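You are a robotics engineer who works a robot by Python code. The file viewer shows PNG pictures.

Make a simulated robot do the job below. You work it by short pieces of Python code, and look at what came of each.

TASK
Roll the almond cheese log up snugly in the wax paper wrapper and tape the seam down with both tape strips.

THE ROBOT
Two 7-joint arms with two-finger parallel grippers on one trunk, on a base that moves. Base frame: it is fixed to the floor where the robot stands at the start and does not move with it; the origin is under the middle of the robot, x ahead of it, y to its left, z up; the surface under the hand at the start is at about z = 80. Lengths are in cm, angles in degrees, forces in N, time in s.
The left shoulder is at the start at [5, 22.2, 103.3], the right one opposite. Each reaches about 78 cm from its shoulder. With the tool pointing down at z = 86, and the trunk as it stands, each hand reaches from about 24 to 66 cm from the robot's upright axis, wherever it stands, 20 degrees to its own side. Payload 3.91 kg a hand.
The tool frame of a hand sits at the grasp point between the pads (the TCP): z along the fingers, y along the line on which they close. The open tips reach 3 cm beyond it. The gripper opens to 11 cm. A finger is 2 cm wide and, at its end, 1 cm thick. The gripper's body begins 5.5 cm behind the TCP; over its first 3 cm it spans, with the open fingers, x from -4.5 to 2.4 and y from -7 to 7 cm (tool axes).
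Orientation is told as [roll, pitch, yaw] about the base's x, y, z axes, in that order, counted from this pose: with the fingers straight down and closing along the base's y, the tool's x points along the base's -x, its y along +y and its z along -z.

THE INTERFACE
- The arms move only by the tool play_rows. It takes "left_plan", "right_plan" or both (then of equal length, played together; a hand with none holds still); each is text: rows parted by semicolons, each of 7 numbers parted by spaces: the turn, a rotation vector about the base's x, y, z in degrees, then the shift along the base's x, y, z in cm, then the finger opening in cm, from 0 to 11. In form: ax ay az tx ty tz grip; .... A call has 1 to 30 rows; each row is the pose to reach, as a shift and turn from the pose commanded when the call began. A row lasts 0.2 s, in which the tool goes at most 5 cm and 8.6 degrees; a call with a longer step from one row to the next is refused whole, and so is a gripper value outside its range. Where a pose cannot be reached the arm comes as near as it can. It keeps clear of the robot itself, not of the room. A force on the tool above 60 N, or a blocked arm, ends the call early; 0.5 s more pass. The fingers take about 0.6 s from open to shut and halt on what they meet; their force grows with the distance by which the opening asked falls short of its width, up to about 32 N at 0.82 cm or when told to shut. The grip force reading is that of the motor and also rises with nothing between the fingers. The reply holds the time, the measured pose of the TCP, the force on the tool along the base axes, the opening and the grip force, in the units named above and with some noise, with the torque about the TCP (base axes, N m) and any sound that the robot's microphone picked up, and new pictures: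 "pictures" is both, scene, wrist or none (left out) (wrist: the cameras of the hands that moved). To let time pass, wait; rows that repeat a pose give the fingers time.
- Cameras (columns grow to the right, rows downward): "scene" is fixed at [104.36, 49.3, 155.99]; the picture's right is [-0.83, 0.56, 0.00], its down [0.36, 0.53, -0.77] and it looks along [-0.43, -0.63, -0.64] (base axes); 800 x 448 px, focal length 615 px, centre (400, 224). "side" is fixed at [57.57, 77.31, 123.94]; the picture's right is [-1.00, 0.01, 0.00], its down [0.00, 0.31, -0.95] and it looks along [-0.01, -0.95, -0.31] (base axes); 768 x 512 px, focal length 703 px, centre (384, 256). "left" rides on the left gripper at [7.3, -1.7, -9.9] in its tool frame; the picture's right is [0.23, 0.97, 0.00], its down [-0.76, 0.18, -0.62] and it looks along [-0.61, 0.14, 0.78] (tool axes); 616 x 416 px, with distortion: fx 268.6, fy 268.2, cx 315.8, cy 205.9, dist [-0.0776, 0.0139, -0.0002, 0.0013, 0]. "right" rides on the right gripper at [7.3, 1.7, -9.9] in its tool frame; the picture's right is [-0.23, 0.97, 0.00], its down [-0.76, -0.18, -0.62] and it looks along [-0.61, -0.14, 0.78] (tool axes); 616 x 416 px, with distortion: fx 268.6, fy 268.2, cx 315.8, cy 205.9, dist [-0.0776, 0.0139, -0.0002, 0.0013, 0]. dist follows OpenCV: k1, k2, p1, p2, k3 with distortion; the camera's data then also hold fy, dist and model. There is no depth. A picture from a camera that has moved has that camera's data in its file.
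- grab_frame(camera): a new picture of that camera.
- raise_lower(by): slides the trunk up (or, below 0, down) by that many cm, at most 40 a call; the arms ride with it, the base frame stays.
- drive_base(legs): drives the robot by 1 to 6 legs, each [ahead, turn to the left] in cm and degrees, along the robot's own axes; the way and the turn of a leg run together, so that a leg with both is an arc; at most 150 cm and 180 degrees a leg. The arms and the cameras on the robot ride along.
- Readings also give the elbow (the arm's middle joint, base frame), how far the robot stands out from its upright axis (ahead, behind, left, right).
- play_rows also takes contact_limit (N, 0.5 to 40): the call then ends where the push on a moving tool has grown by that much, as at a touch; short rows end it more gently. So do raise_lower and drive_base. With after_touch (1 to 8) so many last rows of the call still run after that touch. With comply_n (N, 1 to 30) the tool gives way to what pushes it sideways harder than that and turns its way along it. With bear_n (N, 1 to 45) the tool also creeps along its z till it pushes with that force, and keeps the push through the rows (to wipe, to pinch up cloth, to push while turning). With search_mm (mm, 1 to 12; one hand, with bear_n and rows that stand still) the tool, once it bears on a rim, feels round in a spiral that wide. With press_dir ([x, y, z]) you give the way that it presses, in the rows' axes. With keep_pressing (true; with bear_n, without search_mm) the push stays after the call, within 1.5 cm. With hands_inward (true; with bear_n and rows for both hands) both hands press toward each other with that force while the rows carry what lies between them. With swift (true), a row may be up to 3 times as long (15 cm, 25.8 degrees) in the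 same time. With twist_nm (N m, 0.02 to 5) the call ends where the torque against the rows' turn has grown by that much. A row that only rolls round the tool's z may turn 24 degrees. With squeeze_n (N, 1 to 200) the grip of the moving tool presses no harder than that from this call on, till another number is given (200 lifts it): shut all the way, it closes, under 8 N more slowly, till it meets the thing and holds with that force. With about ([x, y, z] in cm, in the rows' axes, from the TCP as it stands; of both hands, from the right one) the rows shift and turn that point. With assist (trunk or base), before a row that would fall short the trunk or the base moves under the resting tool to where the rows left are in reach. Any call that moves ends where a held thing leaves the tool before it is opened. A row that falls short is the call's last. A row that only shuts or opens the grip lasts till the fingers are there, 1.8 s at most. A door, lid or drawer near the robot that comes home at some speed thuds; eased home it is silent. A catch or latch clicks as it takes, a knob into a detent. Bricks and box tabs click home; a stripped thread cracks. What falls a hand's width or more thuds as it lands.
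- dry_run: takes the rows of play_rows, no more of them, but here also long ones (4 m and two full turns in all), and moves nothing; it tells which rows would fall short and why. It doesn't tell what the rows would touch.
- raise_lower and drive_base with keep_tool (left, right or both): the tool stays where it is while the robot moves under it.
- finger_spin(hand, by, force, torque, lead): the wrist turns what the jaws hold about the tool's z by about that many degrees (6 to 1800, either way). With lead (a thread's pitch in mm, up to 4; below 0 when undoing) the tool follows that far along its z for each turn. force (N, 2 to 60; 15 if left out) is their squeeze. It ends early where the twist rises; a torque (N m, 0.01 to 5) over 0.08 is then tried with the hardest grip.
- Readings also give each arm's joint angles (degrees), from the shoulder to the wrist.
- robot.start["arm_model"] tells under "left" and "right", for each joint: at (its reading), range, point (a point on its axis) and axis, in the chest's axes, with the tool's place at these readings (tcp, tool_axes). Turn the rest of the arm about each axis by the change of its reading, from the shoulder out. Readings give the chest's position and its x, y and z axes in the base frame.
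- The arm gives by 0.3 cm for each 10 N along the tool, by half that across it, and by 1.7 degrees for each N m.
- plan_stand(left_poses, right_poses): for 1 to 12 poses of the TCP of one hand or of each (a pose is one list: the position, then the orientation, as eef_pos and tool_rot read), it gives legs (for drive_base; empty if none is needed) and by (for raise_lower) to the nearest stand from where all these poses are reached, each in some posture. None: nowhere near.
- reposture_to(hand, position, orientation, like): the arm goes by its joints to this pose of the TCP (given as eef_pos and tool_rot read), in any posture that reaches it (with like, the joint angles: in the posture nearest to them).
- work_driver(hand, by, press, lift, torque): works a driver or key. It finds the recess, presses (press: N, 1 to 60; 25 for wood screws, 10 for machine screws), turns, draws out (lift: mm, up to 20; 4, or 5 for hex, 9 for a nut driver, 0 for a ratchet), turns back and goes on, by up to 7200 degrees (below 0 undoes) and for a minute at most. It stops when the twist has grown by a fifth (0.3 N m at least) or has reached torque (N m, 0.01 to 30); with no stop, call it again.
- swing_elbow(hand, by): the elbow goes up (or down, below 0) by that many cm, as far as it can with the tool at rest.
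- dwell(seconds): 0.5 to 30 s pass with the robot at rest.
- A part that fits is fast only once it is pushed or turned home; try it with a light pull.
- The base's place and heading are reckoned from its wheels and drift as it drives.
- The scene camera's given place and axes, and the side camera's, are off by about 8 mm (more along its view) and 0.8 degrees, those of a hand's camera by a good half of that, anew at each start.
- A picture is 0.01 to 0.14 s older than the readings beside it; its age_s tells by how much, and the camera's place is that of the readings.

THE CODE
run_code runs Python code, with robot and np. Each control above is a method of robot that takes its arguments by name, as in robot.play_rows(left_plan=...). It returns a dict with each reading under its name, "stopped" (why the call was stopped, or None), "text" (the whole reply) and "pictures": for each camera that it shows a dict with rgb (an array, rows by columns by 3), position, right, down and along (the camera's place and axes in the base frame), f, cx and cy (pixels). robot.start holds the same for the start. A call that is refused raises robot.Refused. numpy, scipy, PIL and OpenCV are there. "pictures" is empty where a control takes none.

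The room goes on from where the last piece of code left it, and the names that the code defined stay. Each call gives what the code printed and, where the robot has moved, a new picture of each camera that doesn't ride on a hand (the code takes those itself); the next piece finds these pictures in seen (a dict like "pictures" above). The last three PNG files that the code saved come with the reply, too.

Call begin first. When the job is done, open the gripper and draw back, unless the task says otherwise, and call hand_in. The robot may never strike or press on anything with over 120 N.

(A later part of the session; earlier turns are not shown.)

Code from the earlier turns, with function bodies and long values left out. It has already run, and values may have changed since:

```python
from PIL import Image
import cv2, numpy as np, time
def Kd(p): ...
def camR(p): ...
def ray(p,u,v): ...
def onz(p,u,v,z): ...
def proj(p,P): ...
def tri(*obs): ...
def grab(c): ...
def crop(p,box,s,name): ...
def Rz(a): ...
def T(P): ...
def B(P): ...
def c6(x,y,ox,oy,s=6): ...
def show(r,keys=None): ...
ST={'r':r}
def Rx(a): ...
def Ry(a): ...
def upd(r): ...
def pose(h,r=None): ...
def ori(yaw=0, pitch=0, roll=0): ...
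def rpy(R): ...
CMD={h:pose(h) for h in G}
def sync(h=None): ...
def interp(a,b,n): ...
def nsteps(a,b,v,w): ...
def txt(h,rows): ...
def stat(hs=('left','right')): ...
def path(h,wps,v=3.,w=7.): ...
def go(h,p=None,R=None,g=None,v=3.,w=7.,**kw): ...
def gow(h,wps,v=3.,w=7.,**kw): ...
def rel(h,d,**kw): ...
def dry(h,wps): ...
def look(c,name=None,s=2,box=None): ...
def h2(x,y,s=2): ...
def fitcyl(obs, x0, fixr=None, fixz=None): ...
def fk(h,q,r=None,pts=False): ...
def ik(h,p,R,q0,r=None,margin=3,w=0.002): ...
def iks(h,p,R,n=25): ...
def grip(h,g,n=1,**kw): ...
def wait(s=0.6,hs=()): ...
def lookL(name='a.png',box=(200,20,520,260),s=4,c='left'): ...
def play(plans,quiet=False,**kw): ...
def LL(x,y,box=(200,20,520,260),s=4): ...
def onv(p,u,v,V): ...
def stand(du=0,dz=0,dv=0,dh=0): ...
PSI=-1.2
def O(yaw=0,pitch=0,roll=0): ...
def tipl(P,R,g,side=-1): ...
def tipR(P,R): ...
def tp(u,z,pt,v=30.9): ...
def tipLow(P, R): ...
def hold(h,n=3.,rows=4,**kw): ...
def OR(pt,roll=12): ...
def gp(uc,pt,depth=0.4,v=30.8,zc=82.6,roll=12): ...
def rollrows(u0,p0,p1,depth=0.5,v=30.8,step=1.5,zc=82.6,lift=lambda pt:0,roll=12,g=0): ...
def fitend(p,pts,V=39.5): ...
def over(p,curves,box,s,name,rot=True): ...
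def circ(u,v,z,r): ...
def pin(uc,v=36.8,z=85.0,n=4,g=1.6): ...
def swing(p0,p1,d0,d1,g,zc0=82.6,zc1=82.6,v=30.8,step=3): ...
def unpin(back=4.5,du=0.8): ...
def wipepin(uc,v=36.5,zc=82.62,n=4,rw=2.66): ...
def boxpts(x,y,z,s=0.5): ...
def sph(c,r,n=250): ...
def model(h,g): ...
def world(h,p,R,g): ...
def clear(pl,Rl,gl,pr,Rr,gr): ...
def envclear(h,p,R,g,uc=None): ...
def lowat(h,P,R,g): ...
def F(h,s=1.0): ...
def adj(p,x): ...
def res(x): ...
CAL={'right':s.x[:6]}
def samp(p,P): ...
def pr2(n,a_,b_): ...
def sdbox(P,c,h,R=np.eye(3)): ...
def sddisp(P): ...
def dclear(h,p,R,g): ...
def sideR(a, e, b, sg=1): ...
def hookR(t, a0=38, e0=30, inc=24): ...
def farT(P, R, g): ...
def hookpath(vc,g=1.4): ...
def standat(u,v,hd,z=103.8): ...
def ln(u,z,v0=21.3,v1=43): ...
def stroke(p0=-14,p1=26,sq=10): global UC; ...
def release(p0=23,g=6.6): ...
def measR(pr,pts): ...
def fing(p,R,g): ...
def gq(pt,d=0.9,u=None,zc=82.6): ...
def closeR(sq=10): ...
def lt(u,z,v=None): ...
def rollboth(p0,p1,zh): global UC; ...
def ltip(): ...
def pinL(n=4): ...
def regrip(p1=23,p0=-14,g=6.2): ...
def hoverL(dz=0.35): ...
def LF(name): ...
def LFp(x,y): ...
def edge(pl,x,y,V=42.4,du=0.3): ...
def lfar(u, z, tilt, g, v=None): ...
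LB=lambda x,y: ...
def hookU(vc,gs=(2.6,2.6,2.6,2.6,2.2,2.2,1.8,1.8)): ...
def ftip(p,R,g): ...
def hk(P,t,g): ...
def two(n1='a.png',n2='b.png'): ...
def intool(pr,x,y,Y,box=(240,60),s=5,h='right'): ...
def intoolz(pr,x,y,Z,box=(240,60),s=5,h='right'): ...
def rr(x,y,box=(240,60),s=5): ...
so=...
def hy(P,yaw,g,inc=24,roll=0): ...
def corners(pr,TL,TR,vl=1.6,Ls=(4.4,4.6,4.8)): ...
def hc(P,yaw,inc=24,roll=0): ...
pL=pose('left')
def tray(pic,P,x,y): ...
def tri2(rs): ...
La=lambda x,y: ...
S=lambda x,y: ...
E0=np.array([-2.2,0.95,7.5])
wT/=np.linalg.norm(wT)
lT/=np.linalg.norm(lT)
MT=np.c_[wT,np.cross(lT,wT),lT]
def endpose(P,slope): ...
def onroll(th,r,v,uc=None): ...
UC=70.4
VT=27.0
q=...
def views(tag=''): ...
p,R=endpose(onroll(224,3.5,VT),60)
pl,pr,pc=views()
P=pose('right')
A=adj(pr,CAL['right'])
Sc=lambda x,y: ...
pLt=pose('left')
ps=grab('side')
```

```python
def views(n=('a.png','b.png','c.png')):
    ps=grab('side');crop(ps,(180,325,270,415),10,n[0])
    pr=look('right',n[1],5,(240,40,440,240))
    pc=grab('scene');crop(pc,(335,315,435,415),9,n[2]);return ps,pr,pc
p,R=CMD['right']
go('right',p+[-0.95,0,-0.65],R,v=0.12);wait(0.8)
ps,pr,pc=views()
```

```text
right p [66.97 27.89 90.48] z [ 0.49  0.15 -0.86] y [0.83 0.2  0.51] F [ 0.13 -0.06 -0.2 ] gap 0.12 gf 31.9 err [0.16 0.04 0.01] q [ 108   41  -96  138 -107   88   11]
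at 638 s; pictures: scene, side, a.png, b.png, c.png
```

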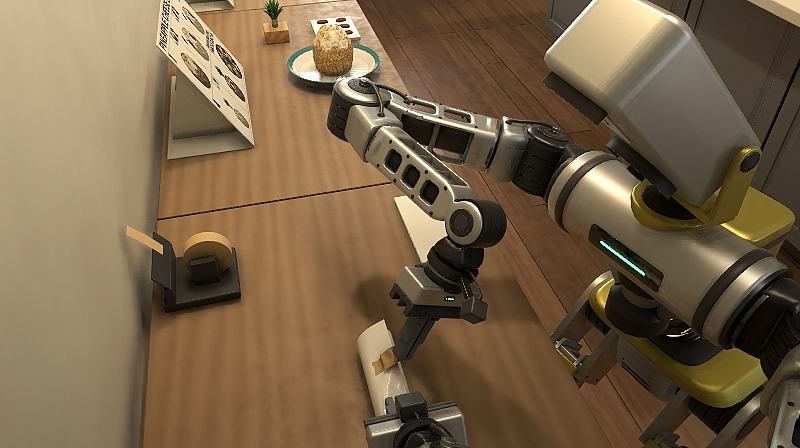

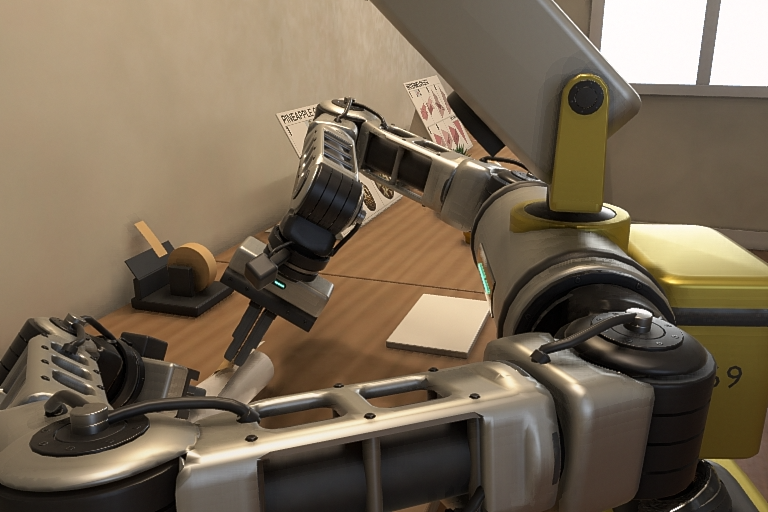

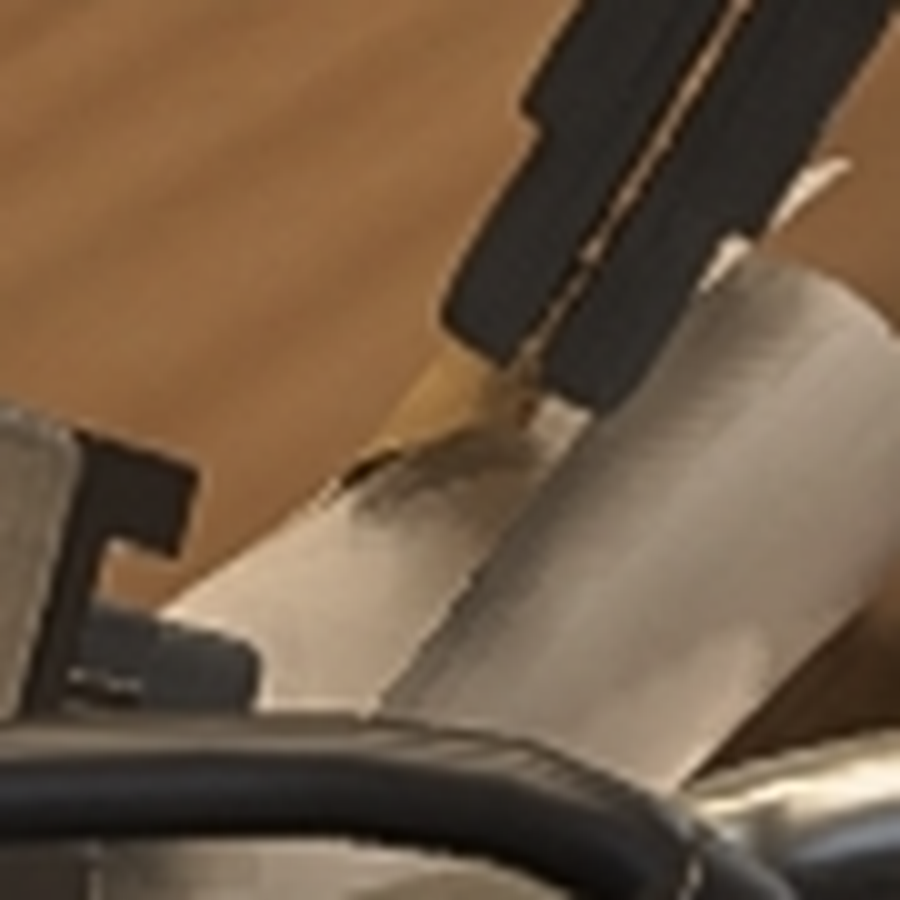

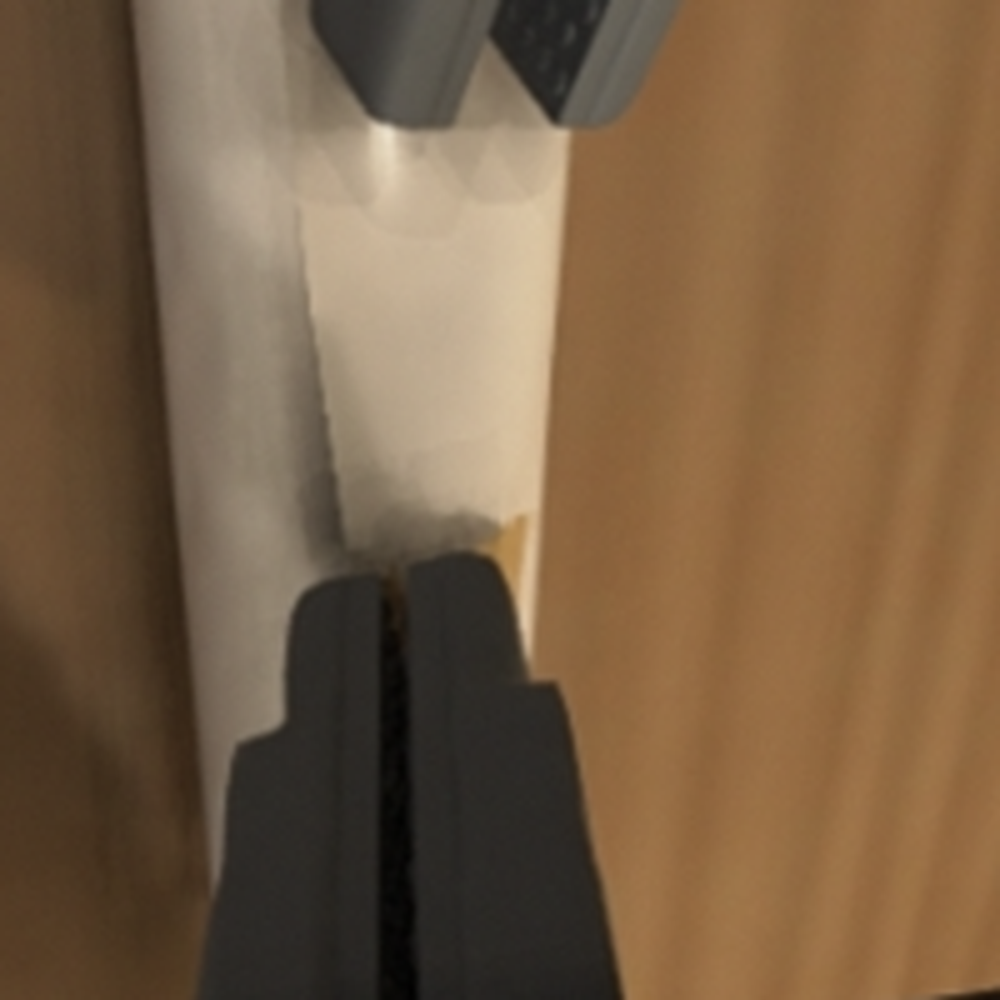

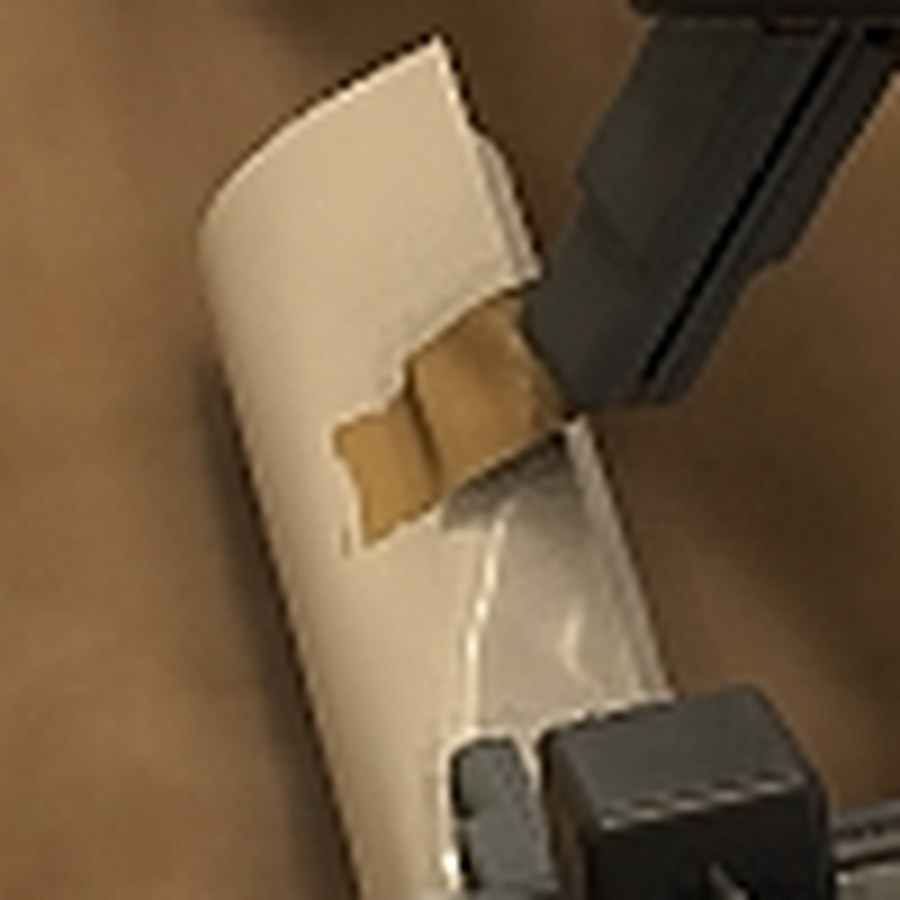

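```python
wait(1.0)
p,R=CMD['right']
go('right',p+[-0.65,0,-0.1],R,v=0.1);wait(0.8,['left','right'])
ps,pr,pc=views()
```

```text
right p [66.3  28.06 90.49] z [ 0.49  0.15 -0.86] y [0.83 0.2  0.51] F [ 0.92  0.11 -1.1 ] gap 0.12 gf 32.0 err [0.14 0.21 0.12] q [ 109   40  -97  139 -107   87   13]
left p [70.45 36.63 87.51] z [-0.02 -0.82 -0.57] y [ 1.   -0.02 -0.  ] F [-0.53  1.83  4.2 ] gap 1.2 gf 0.1 err [0.01 0.   0.03] q [  92   29 -100   91  -37   49  110]
right p [66.3  28.06 90.48] z [ 0.49  0.15 -0.86] y [0.83 0.2  0.51] F [ 0.56  0.51 -0.6 ] gap 0.12 gf 31.9 err [0.14 0.21 0.11] q [ 109   40  -97  139 -106   87   13]
at 642 s; pictures: scene, side, a.png, b.png, c.png
```

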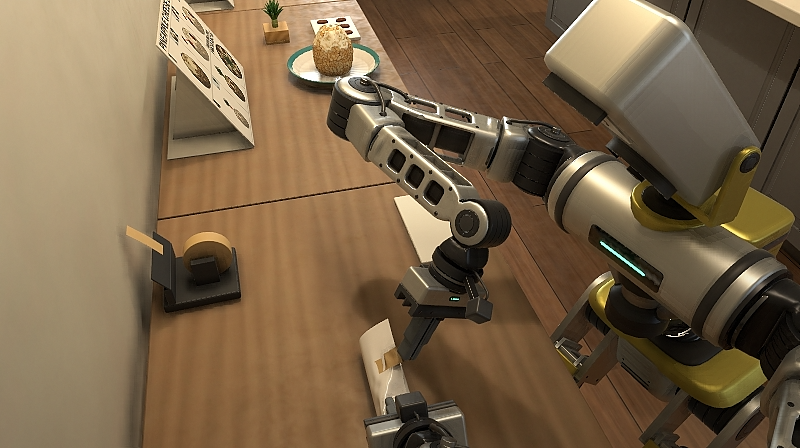

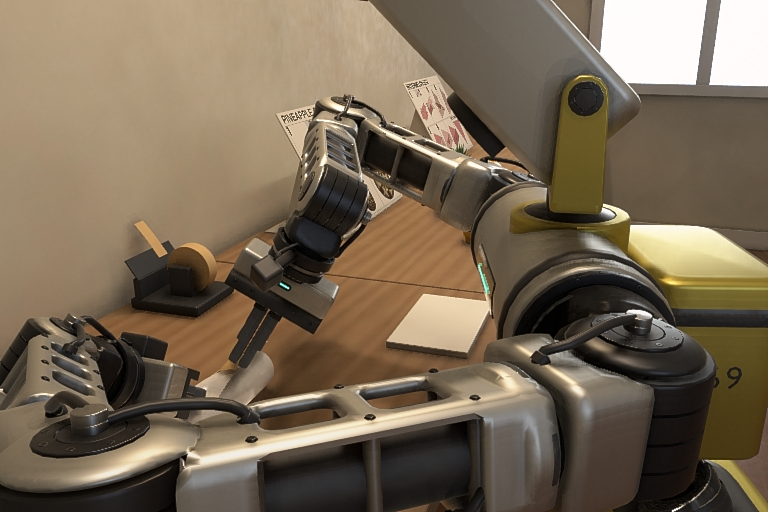

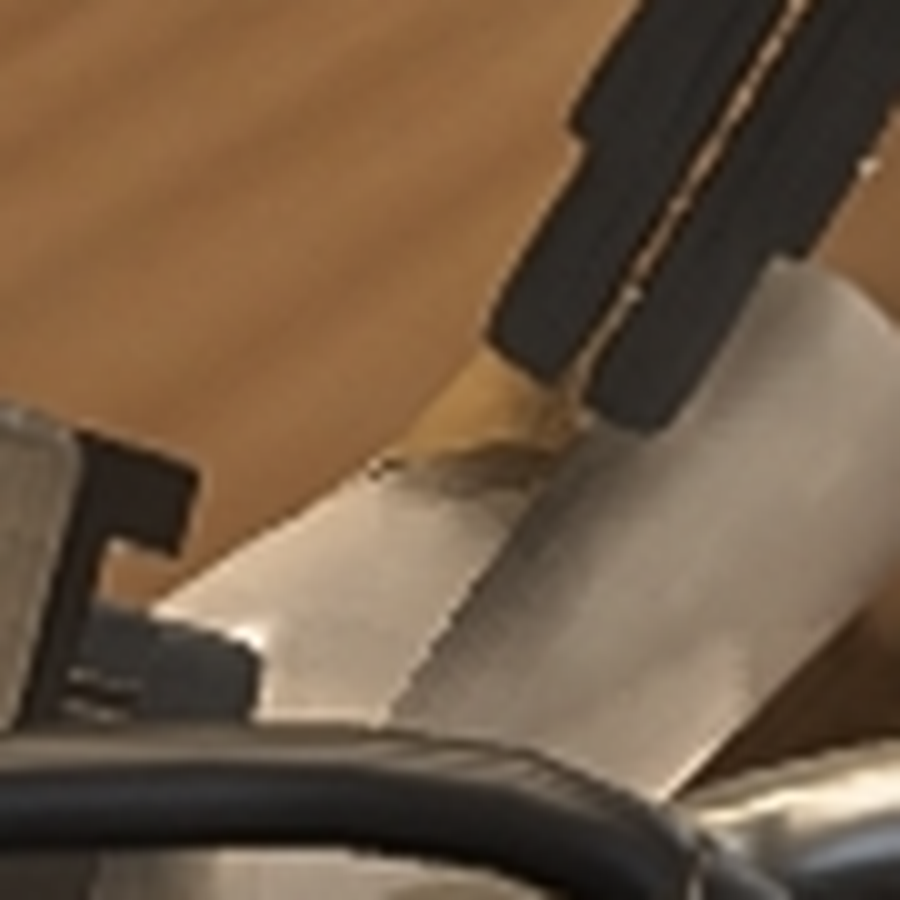

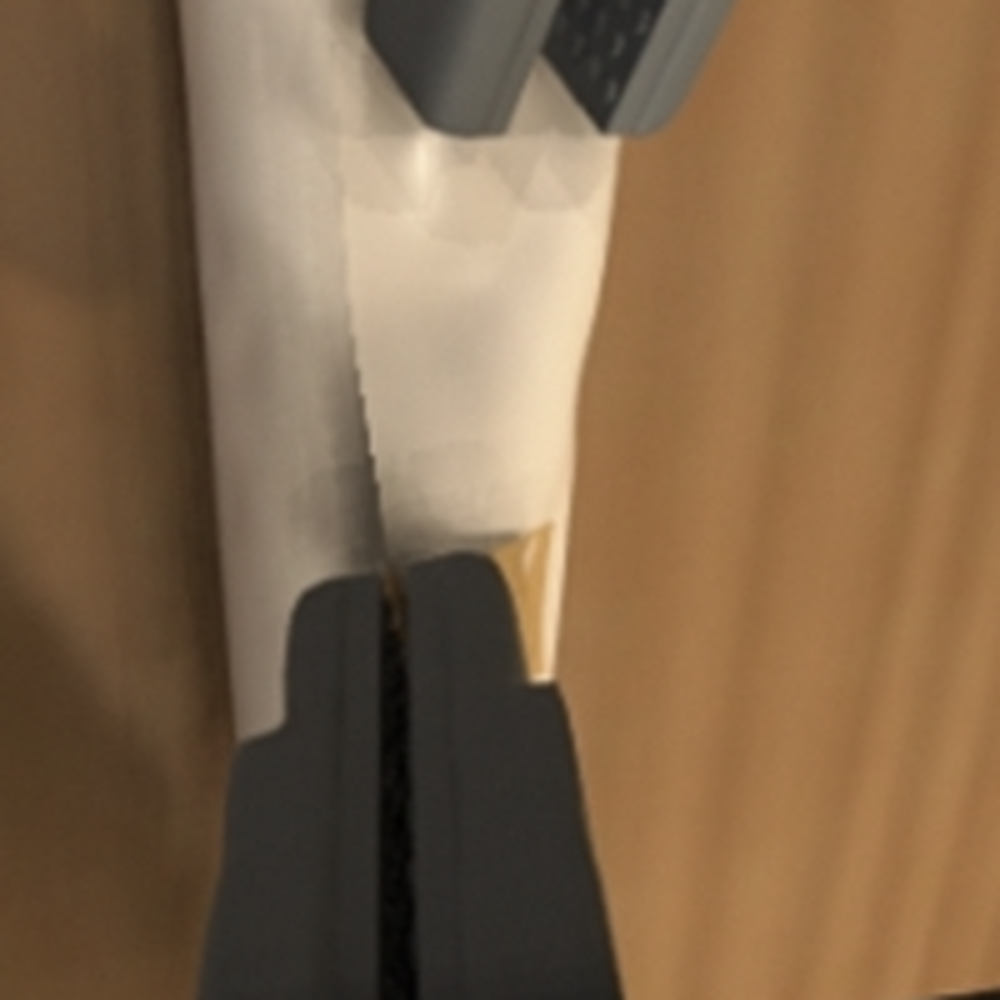

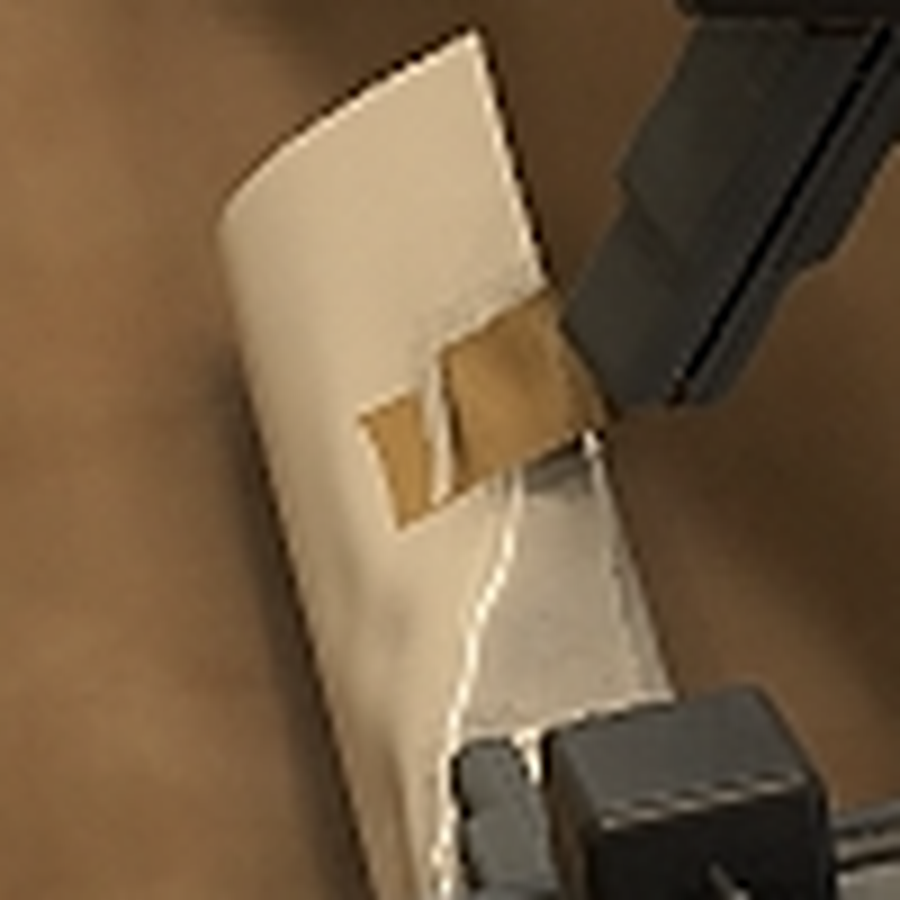

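```python
def invol(th,L=5.25,th0=216,r=2.66,v=27.5):
    a=np.radians(th);rem=L-r*np.radians(th0-th)
    return onroll(th,r,v)+rem*np.array([np.cos(a),0,-np.sin(a)]),rem
def wrapR(th,beta,sig):
    a=np.radians(th);d=Rz(PSI)@np.array([-np.cos(a),0,np.sin(a)]);w=Rz(PSI)@np.array([0,1.,0])
    s,b=np.radians(sig),np.radians(beta)
    dT=np.array([-np.sin(s),np.cos(s)*np.sin(b),np.cos(s)*np.cos(b)]);wt=np.array([np.cos(s),np.sin(s)*np.sin(b),np.sin(s)*np.cos(b)])
    return np.c_[w,np.cross(d,w),d]@np.c_[wt,np.cross(dT,wt),dT].T
EX=np.array([-0.3,0,3.])
p,R=CMD['right'];print(p+R@EX,invol(216))
q=np.array(ST['r']['right_joint angles']);WP=[]
for th,pit,sig,v in [(208,28,16,28.0),(198,26,17,27.8),(185,24,19,27.6),(170,23,20,27.5),(155,22,20,27.5),(142,22,20,27.5),(132,22,20,27.5)]:
    beta=(90-pit)-(th-180);R=wrapR(th,beta,sig);X,rem=invol(th,v=v);p=X-R@EX;WP.append((p,R,0))
    q,e=ik('right',p,R,q);Fp,_=world('right',p,R,0)
    print(th,X.round(2),round(rem,1),R[:,2].round(2),q.round().astype(int),round(e,2),clear(*pL,1.2,p,R,0),'finger r',np.hypot(Fp[:,0]-70.36,Fp[:,2]-82.6).min().round(2))
```

```text
[67.71 28.   87.79] (array([67.67, 27.5 , 87.84]), np.float64(5.25))
208 [67.31 28.   87.24] 4.9 [ 0.45  0.22 -0.87] [ 107   45  -96  141 -107   83   14] 0.0 4.53 finger r 5.39
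198 [66.98 27.8  86.49] 4.4 [ 0.41  0.19 -0.89] [ 107   44  -97  140 -105   83   10] 0.0 4.6 finger r 4.87
185 [66.79 27.6  85.58] 3.8 [ 0.38  0.15 -0.91] [ 107   42  -98  138 -103   84    6] 0.0 4.83 finger r 4.19
170 [66.83 27.5  84.68] 3.1 [ 0.38  0.07 -0.92] [ 107   38  -99  136 -102   87    5] 0.0 5.08 finger r 3.49
155 [67.04 27.5  83.99] 2.4 [ 0.38 -0.03 -0.93] [ 107   33 -101  132 -100   90    6] 0.0 3.97 finger r 2.9
142 [67.29 27.5  83.58] 1.8 [ 0.39 -0.1  -0.92] [ 107   30 -102  129  -99   93    8] 0.0 2.49 finger r 2.49
132 [67.48 27.5  83.38] 1.4 [ 0.39 -0.16 -0.91] [ 107   27 -103  127  -98   95   10] 0.0 1.46 finger r 2.25
at 642 s; pictures: none, as the robot has not moved
```

```python
for W in WP[:3]:
    go('right',*W,v=0.12,w=1.2,quiet=True);f=F('right',1.0);print((pose('right')[0]+pose('right')[1]@EX).round(2),f,T(ST['r']['left_wrist_force']))
    if np.linalg.norm(f)>3: break
ps,pr,pc=views()
```

```text
[67.41 28.11 87.26] [ 0.14  1.43 -0.2 ] [0.08 0.67 5.2 ]
[67.03 27.89 86.68] [ 0.26 -0.44  0.  ] [-1.52  0.1   5.2 ]
[66.91 27.85 85.72] [0.33 0.86 0.3 ] [-1.49  0.01  4.4 ]
at 650 s; pictures: scene, side, a.png, b.png, c.png
```

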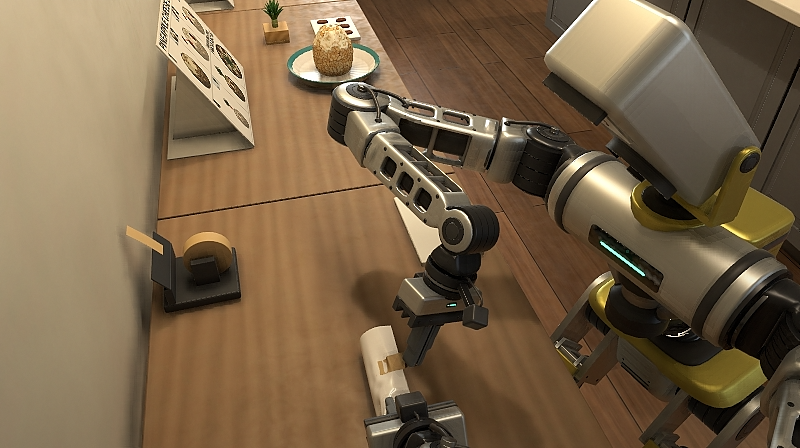

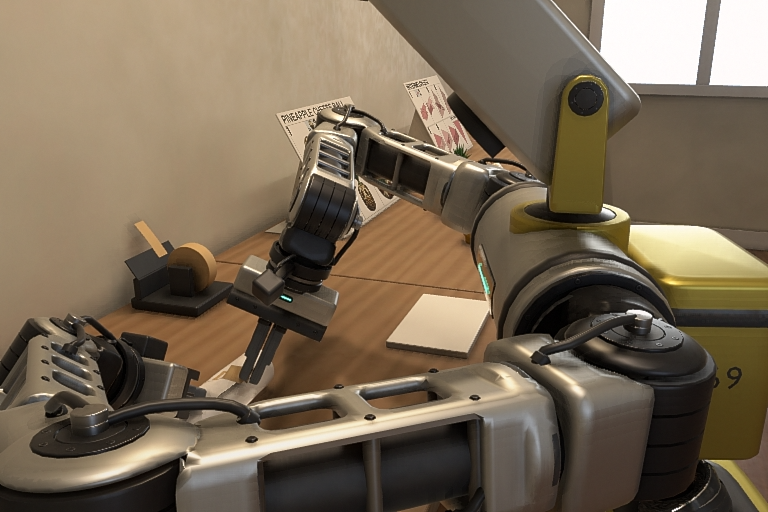

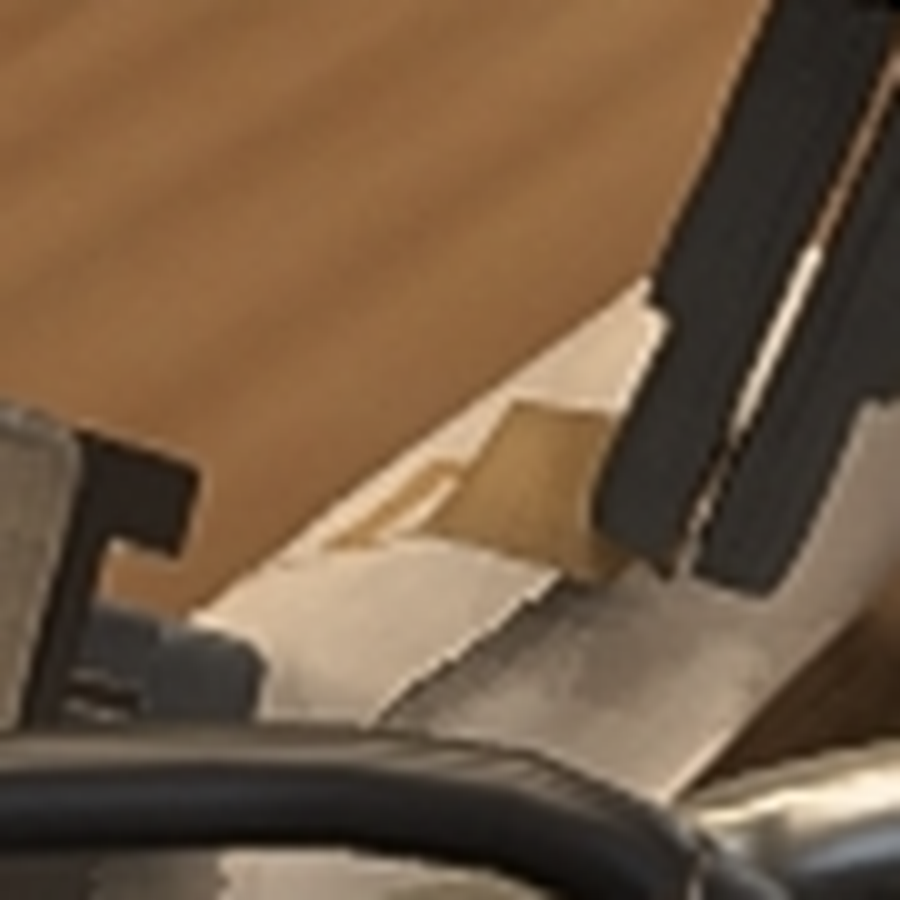

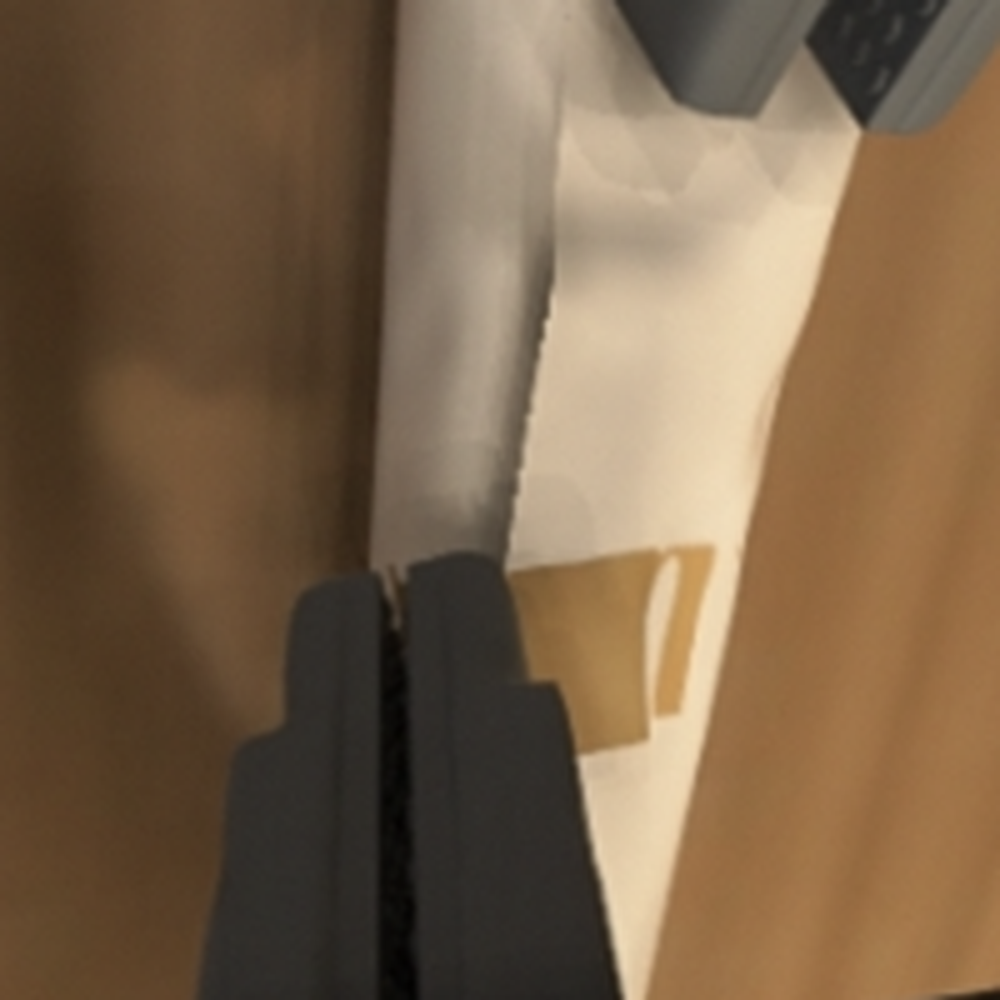

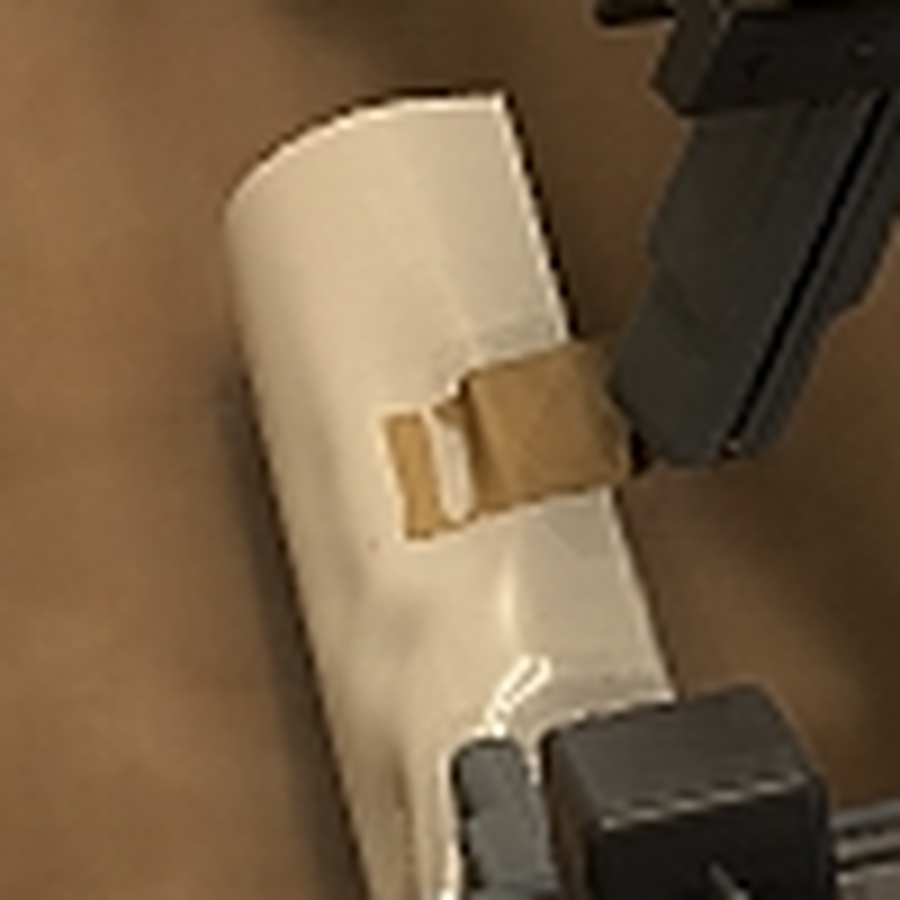

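```python
for W in WP[3:5]:
    go('right',W[0]+[-0.12,0,-0.05],W[1],v=0.12,w=1.2,quiet=True);f=F('right',1.0);print((pose('right')[0]+pose('right')[1]@EX).round(2),f,T(ST['r']['left_wrist_force']))
    if np.linalg.norm(f)>3: break
ps,pr,pc=views()
```

```text
[66.88 27.67 84.63] [ 1.67  0.37 -0.3 ] [-0.55  0.66  4.8 ]
[66.93 27.61 83.93] [0.25 0.51 0.9 ] [-1.06  0.9   5.4 ]
at 656 s; pictures: scene, side, a.png, b.png, c.png
```

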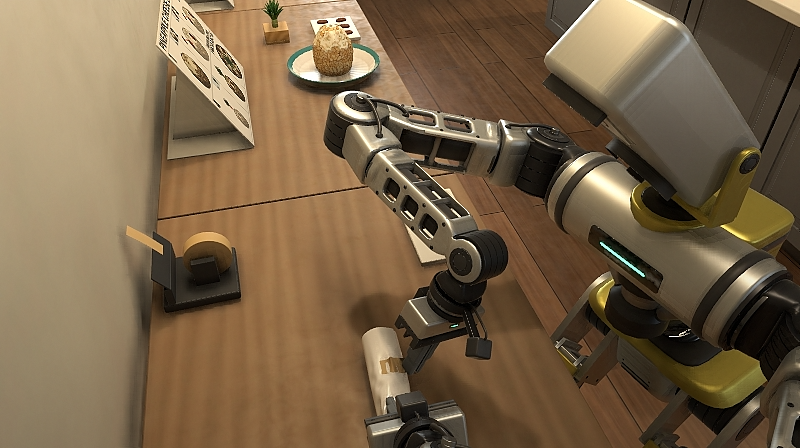

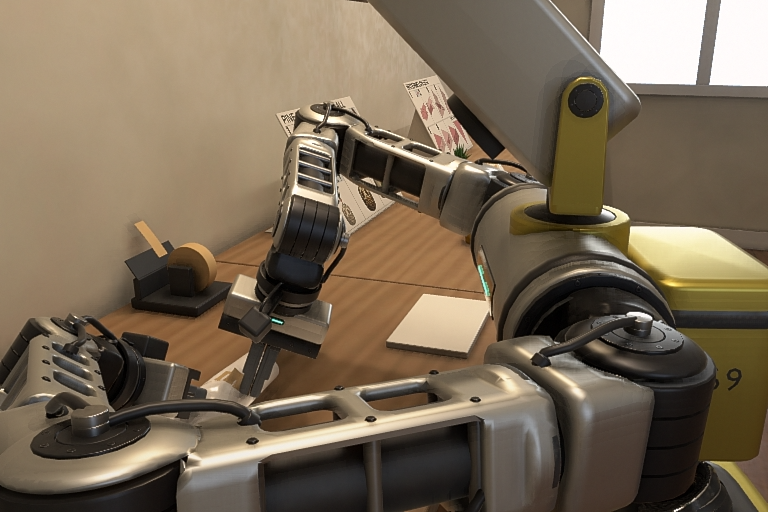

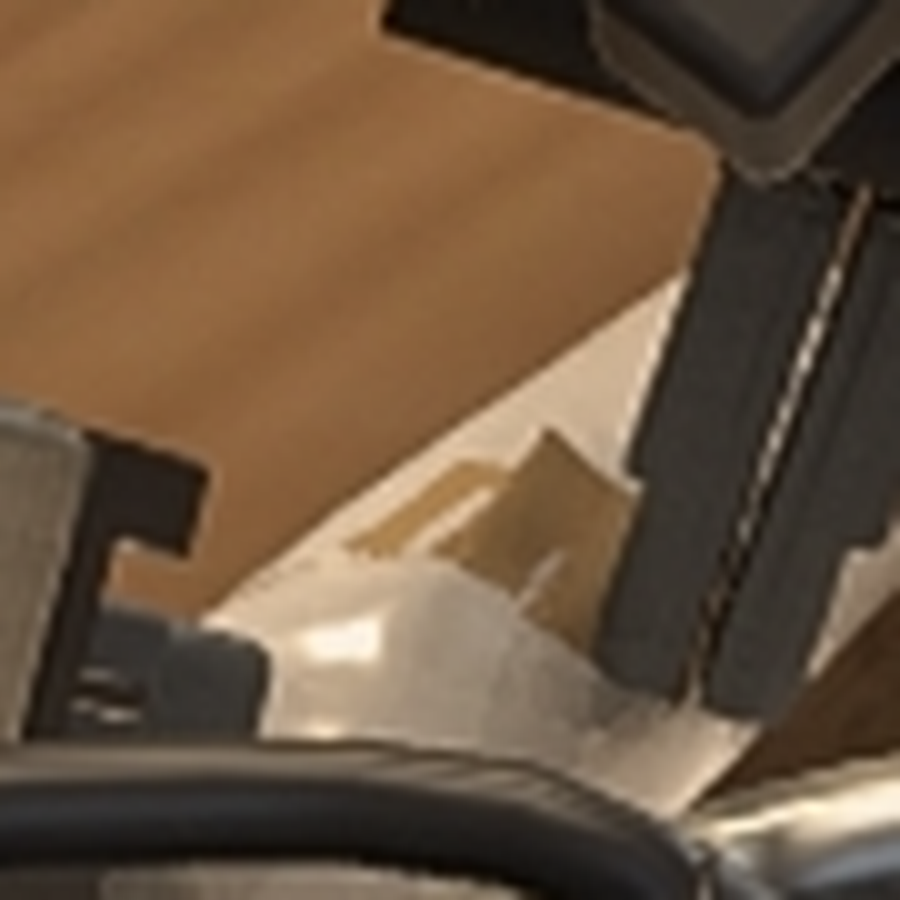

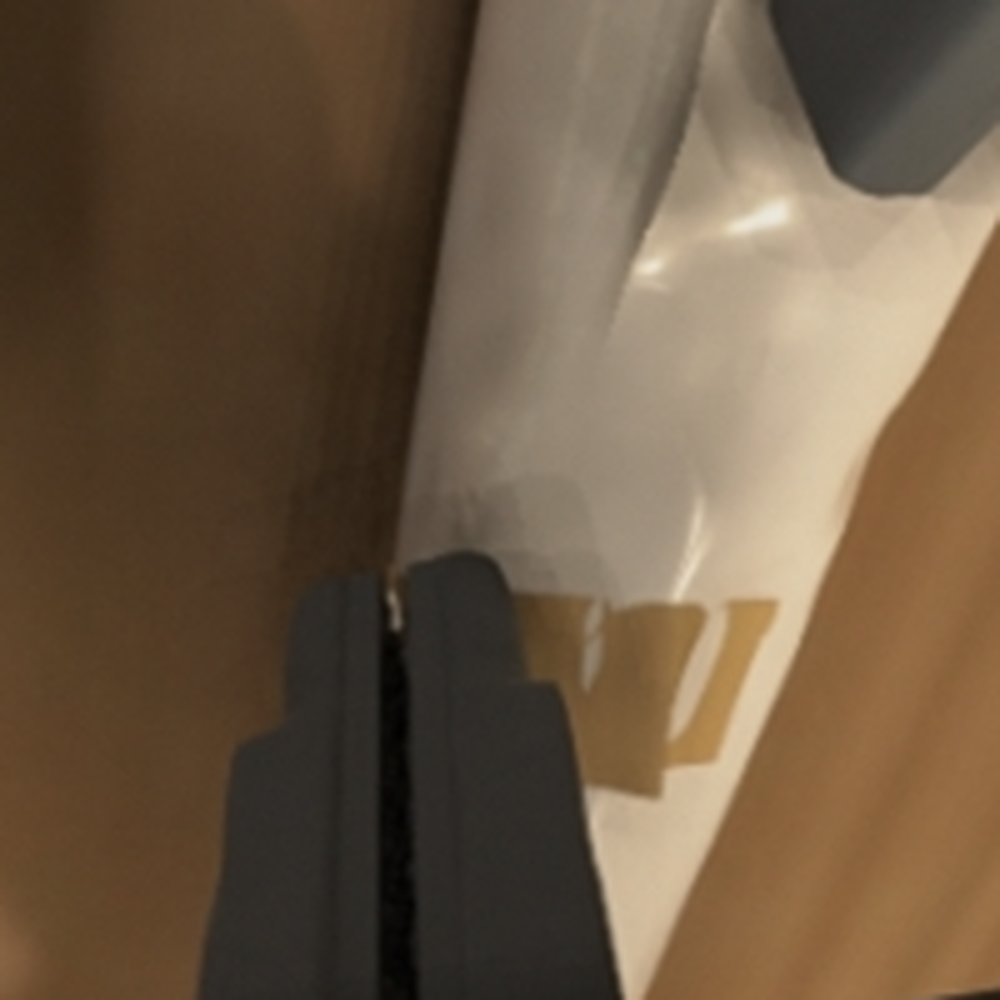

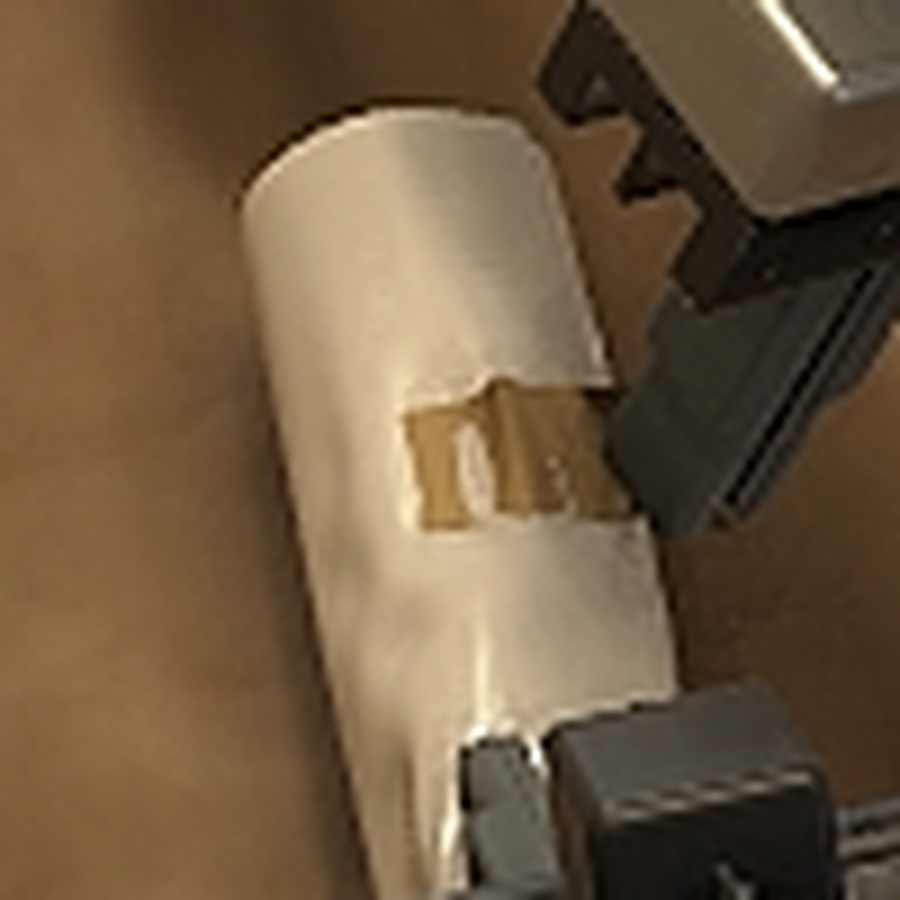

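```python
A=adj(pr,CAL['right']);RB=lambda x,y:(240+(x+.5)/5-.5,40+(y+.5)/5-.5)
obs=[(A,*RB(*q)) for q in [(480,3),(440,270),(400,540),(850,510),(800,640),(740,780),(645,995)]]
print(fitcyl(obs,[70.3,0.02,82.6,2.6,27.5],fixz=82.55))
def oncyl(A,x,y,uc=70.2,r=2.55,zc=82.55):
    o,d=ray(A,x,y);o,d=T(o),T(d);a=d[0]**2+d[2]**2;b=2*((o[0]-uc)*d[0]+(o[2]-zc)*d[2]);c=(o[0]-uc)**2+(o[2]-zc)**2-r*r
    D=b*b-4*a*c;t=(-b-np.sqrt(max(D,0)))/2/a;X=o+t*d;return X.round(2),round(np.degrees(np.arctan2(-(X[0]-uc),-(X[2]-zc)))%360)
for nm,q in [('tape end L',(778,602)),('tape end R',(718,762)),('tape L at finger',(512,595)),('seam',(610,330)),('seam',(660,210)),('seam',(710,40))]: print(nm,oncyl(A,*RB(*q)))
p,R=pose('right');print('far tip corners',(p+R@[1,1,3]).round(2),(p+R@[-1,1,3]).round(2),ltip(),T(ST['r']['chest position']))
```

```text
(array([70.  ,  0.06, 82.39,  2.59]), array([ 0.09,  0.01, -0.1 ,  0.04,  0.06,  0.01, -0.11]))
tape end L (array([70.74, 28.58, 85.04]), 192)
tape end R (array([70.6 , 26.39, 85.07]), 189)
tape L at finger (array([68.02, 28.33, 83.88]), 121)
seam (array([68.32, 31.43, 84.27]), 132)
seam (array([68.48, 32.59, 84.43]), 138)
seam (array([68.56, 34.01, 84.5 ]), 140)
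far tip corners [67.43 29.16 84.09] [68.01 27.27 84.39] [70.35 34.68 85.03] [ 28.76  28.53 102.01]
at 656 s; pictures: none, as the robot has not moved
```

```python
def cornerpose(th,r,pit,yaw,g,v=27.6,roll=0,uc=70.15,zc=82.5):
    # middle of the far finger's outer tip edge at angle th, radius r
    R=Rz(PSI+yaw)@ori(-90,-pit,roll);a=np.radians(th);X=np.array([uc-r*np.sin(a),v,zc-r*np.cos(a)])
    return X-R@np.array([0,g/2+1,3]),R,g
p,R=pose('right');X=p+R@[0,1,3];print(X,np.hypot(X[0]-70.15,X[2]-82.5),np.degrees(np.arctan2(70.15-X[0],82.5-X[2])),R.round(2))
for th,r,yw in [(119,2.85,14),(114,2.7,11),(112,2.55,10),(111,2.45,10)]:
    go('right',*cornerpose(th,r,22,yw,0,v=28.0),v=0.1,w=1.2,quiet=True);f=F('right',1.2);p,R=pose('right');X=p+R@[0,1,3]
    print(X.round(2),np.hypot(X[0]-70.15,X[2]-82.5).round(2),f,T(ST['r']['left_wrist_force']))
    if f[0]<-1.2 or np.linalg.norm(f)>3.5: break
ps,pr,pc=views()
```

```text
[67.72 28.22 84.24] 2.989391645613232 125.60399719027401 [[-0.29  0.88  0.38]
 [ 0.95  0.33 -0.02]
 [-0.15  0.35 -0.92]]
[67.81 28.07 83.96] 2.76 [0.01 1.17 2.  ] [-1.68 -0.06  4.7 ]
[67.78 28.07 83.69] 2.65 [0.55 1.46 1.6 ] [-0.69 -0.14  5.2 ]
[67.85 28.16 83.58] 2.54 [-0.71  0.81  5.1 ] [-0.78 -0.8   4.  ]
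at 663 s; pictures: scene, side, a.png, b.png, c.png
```

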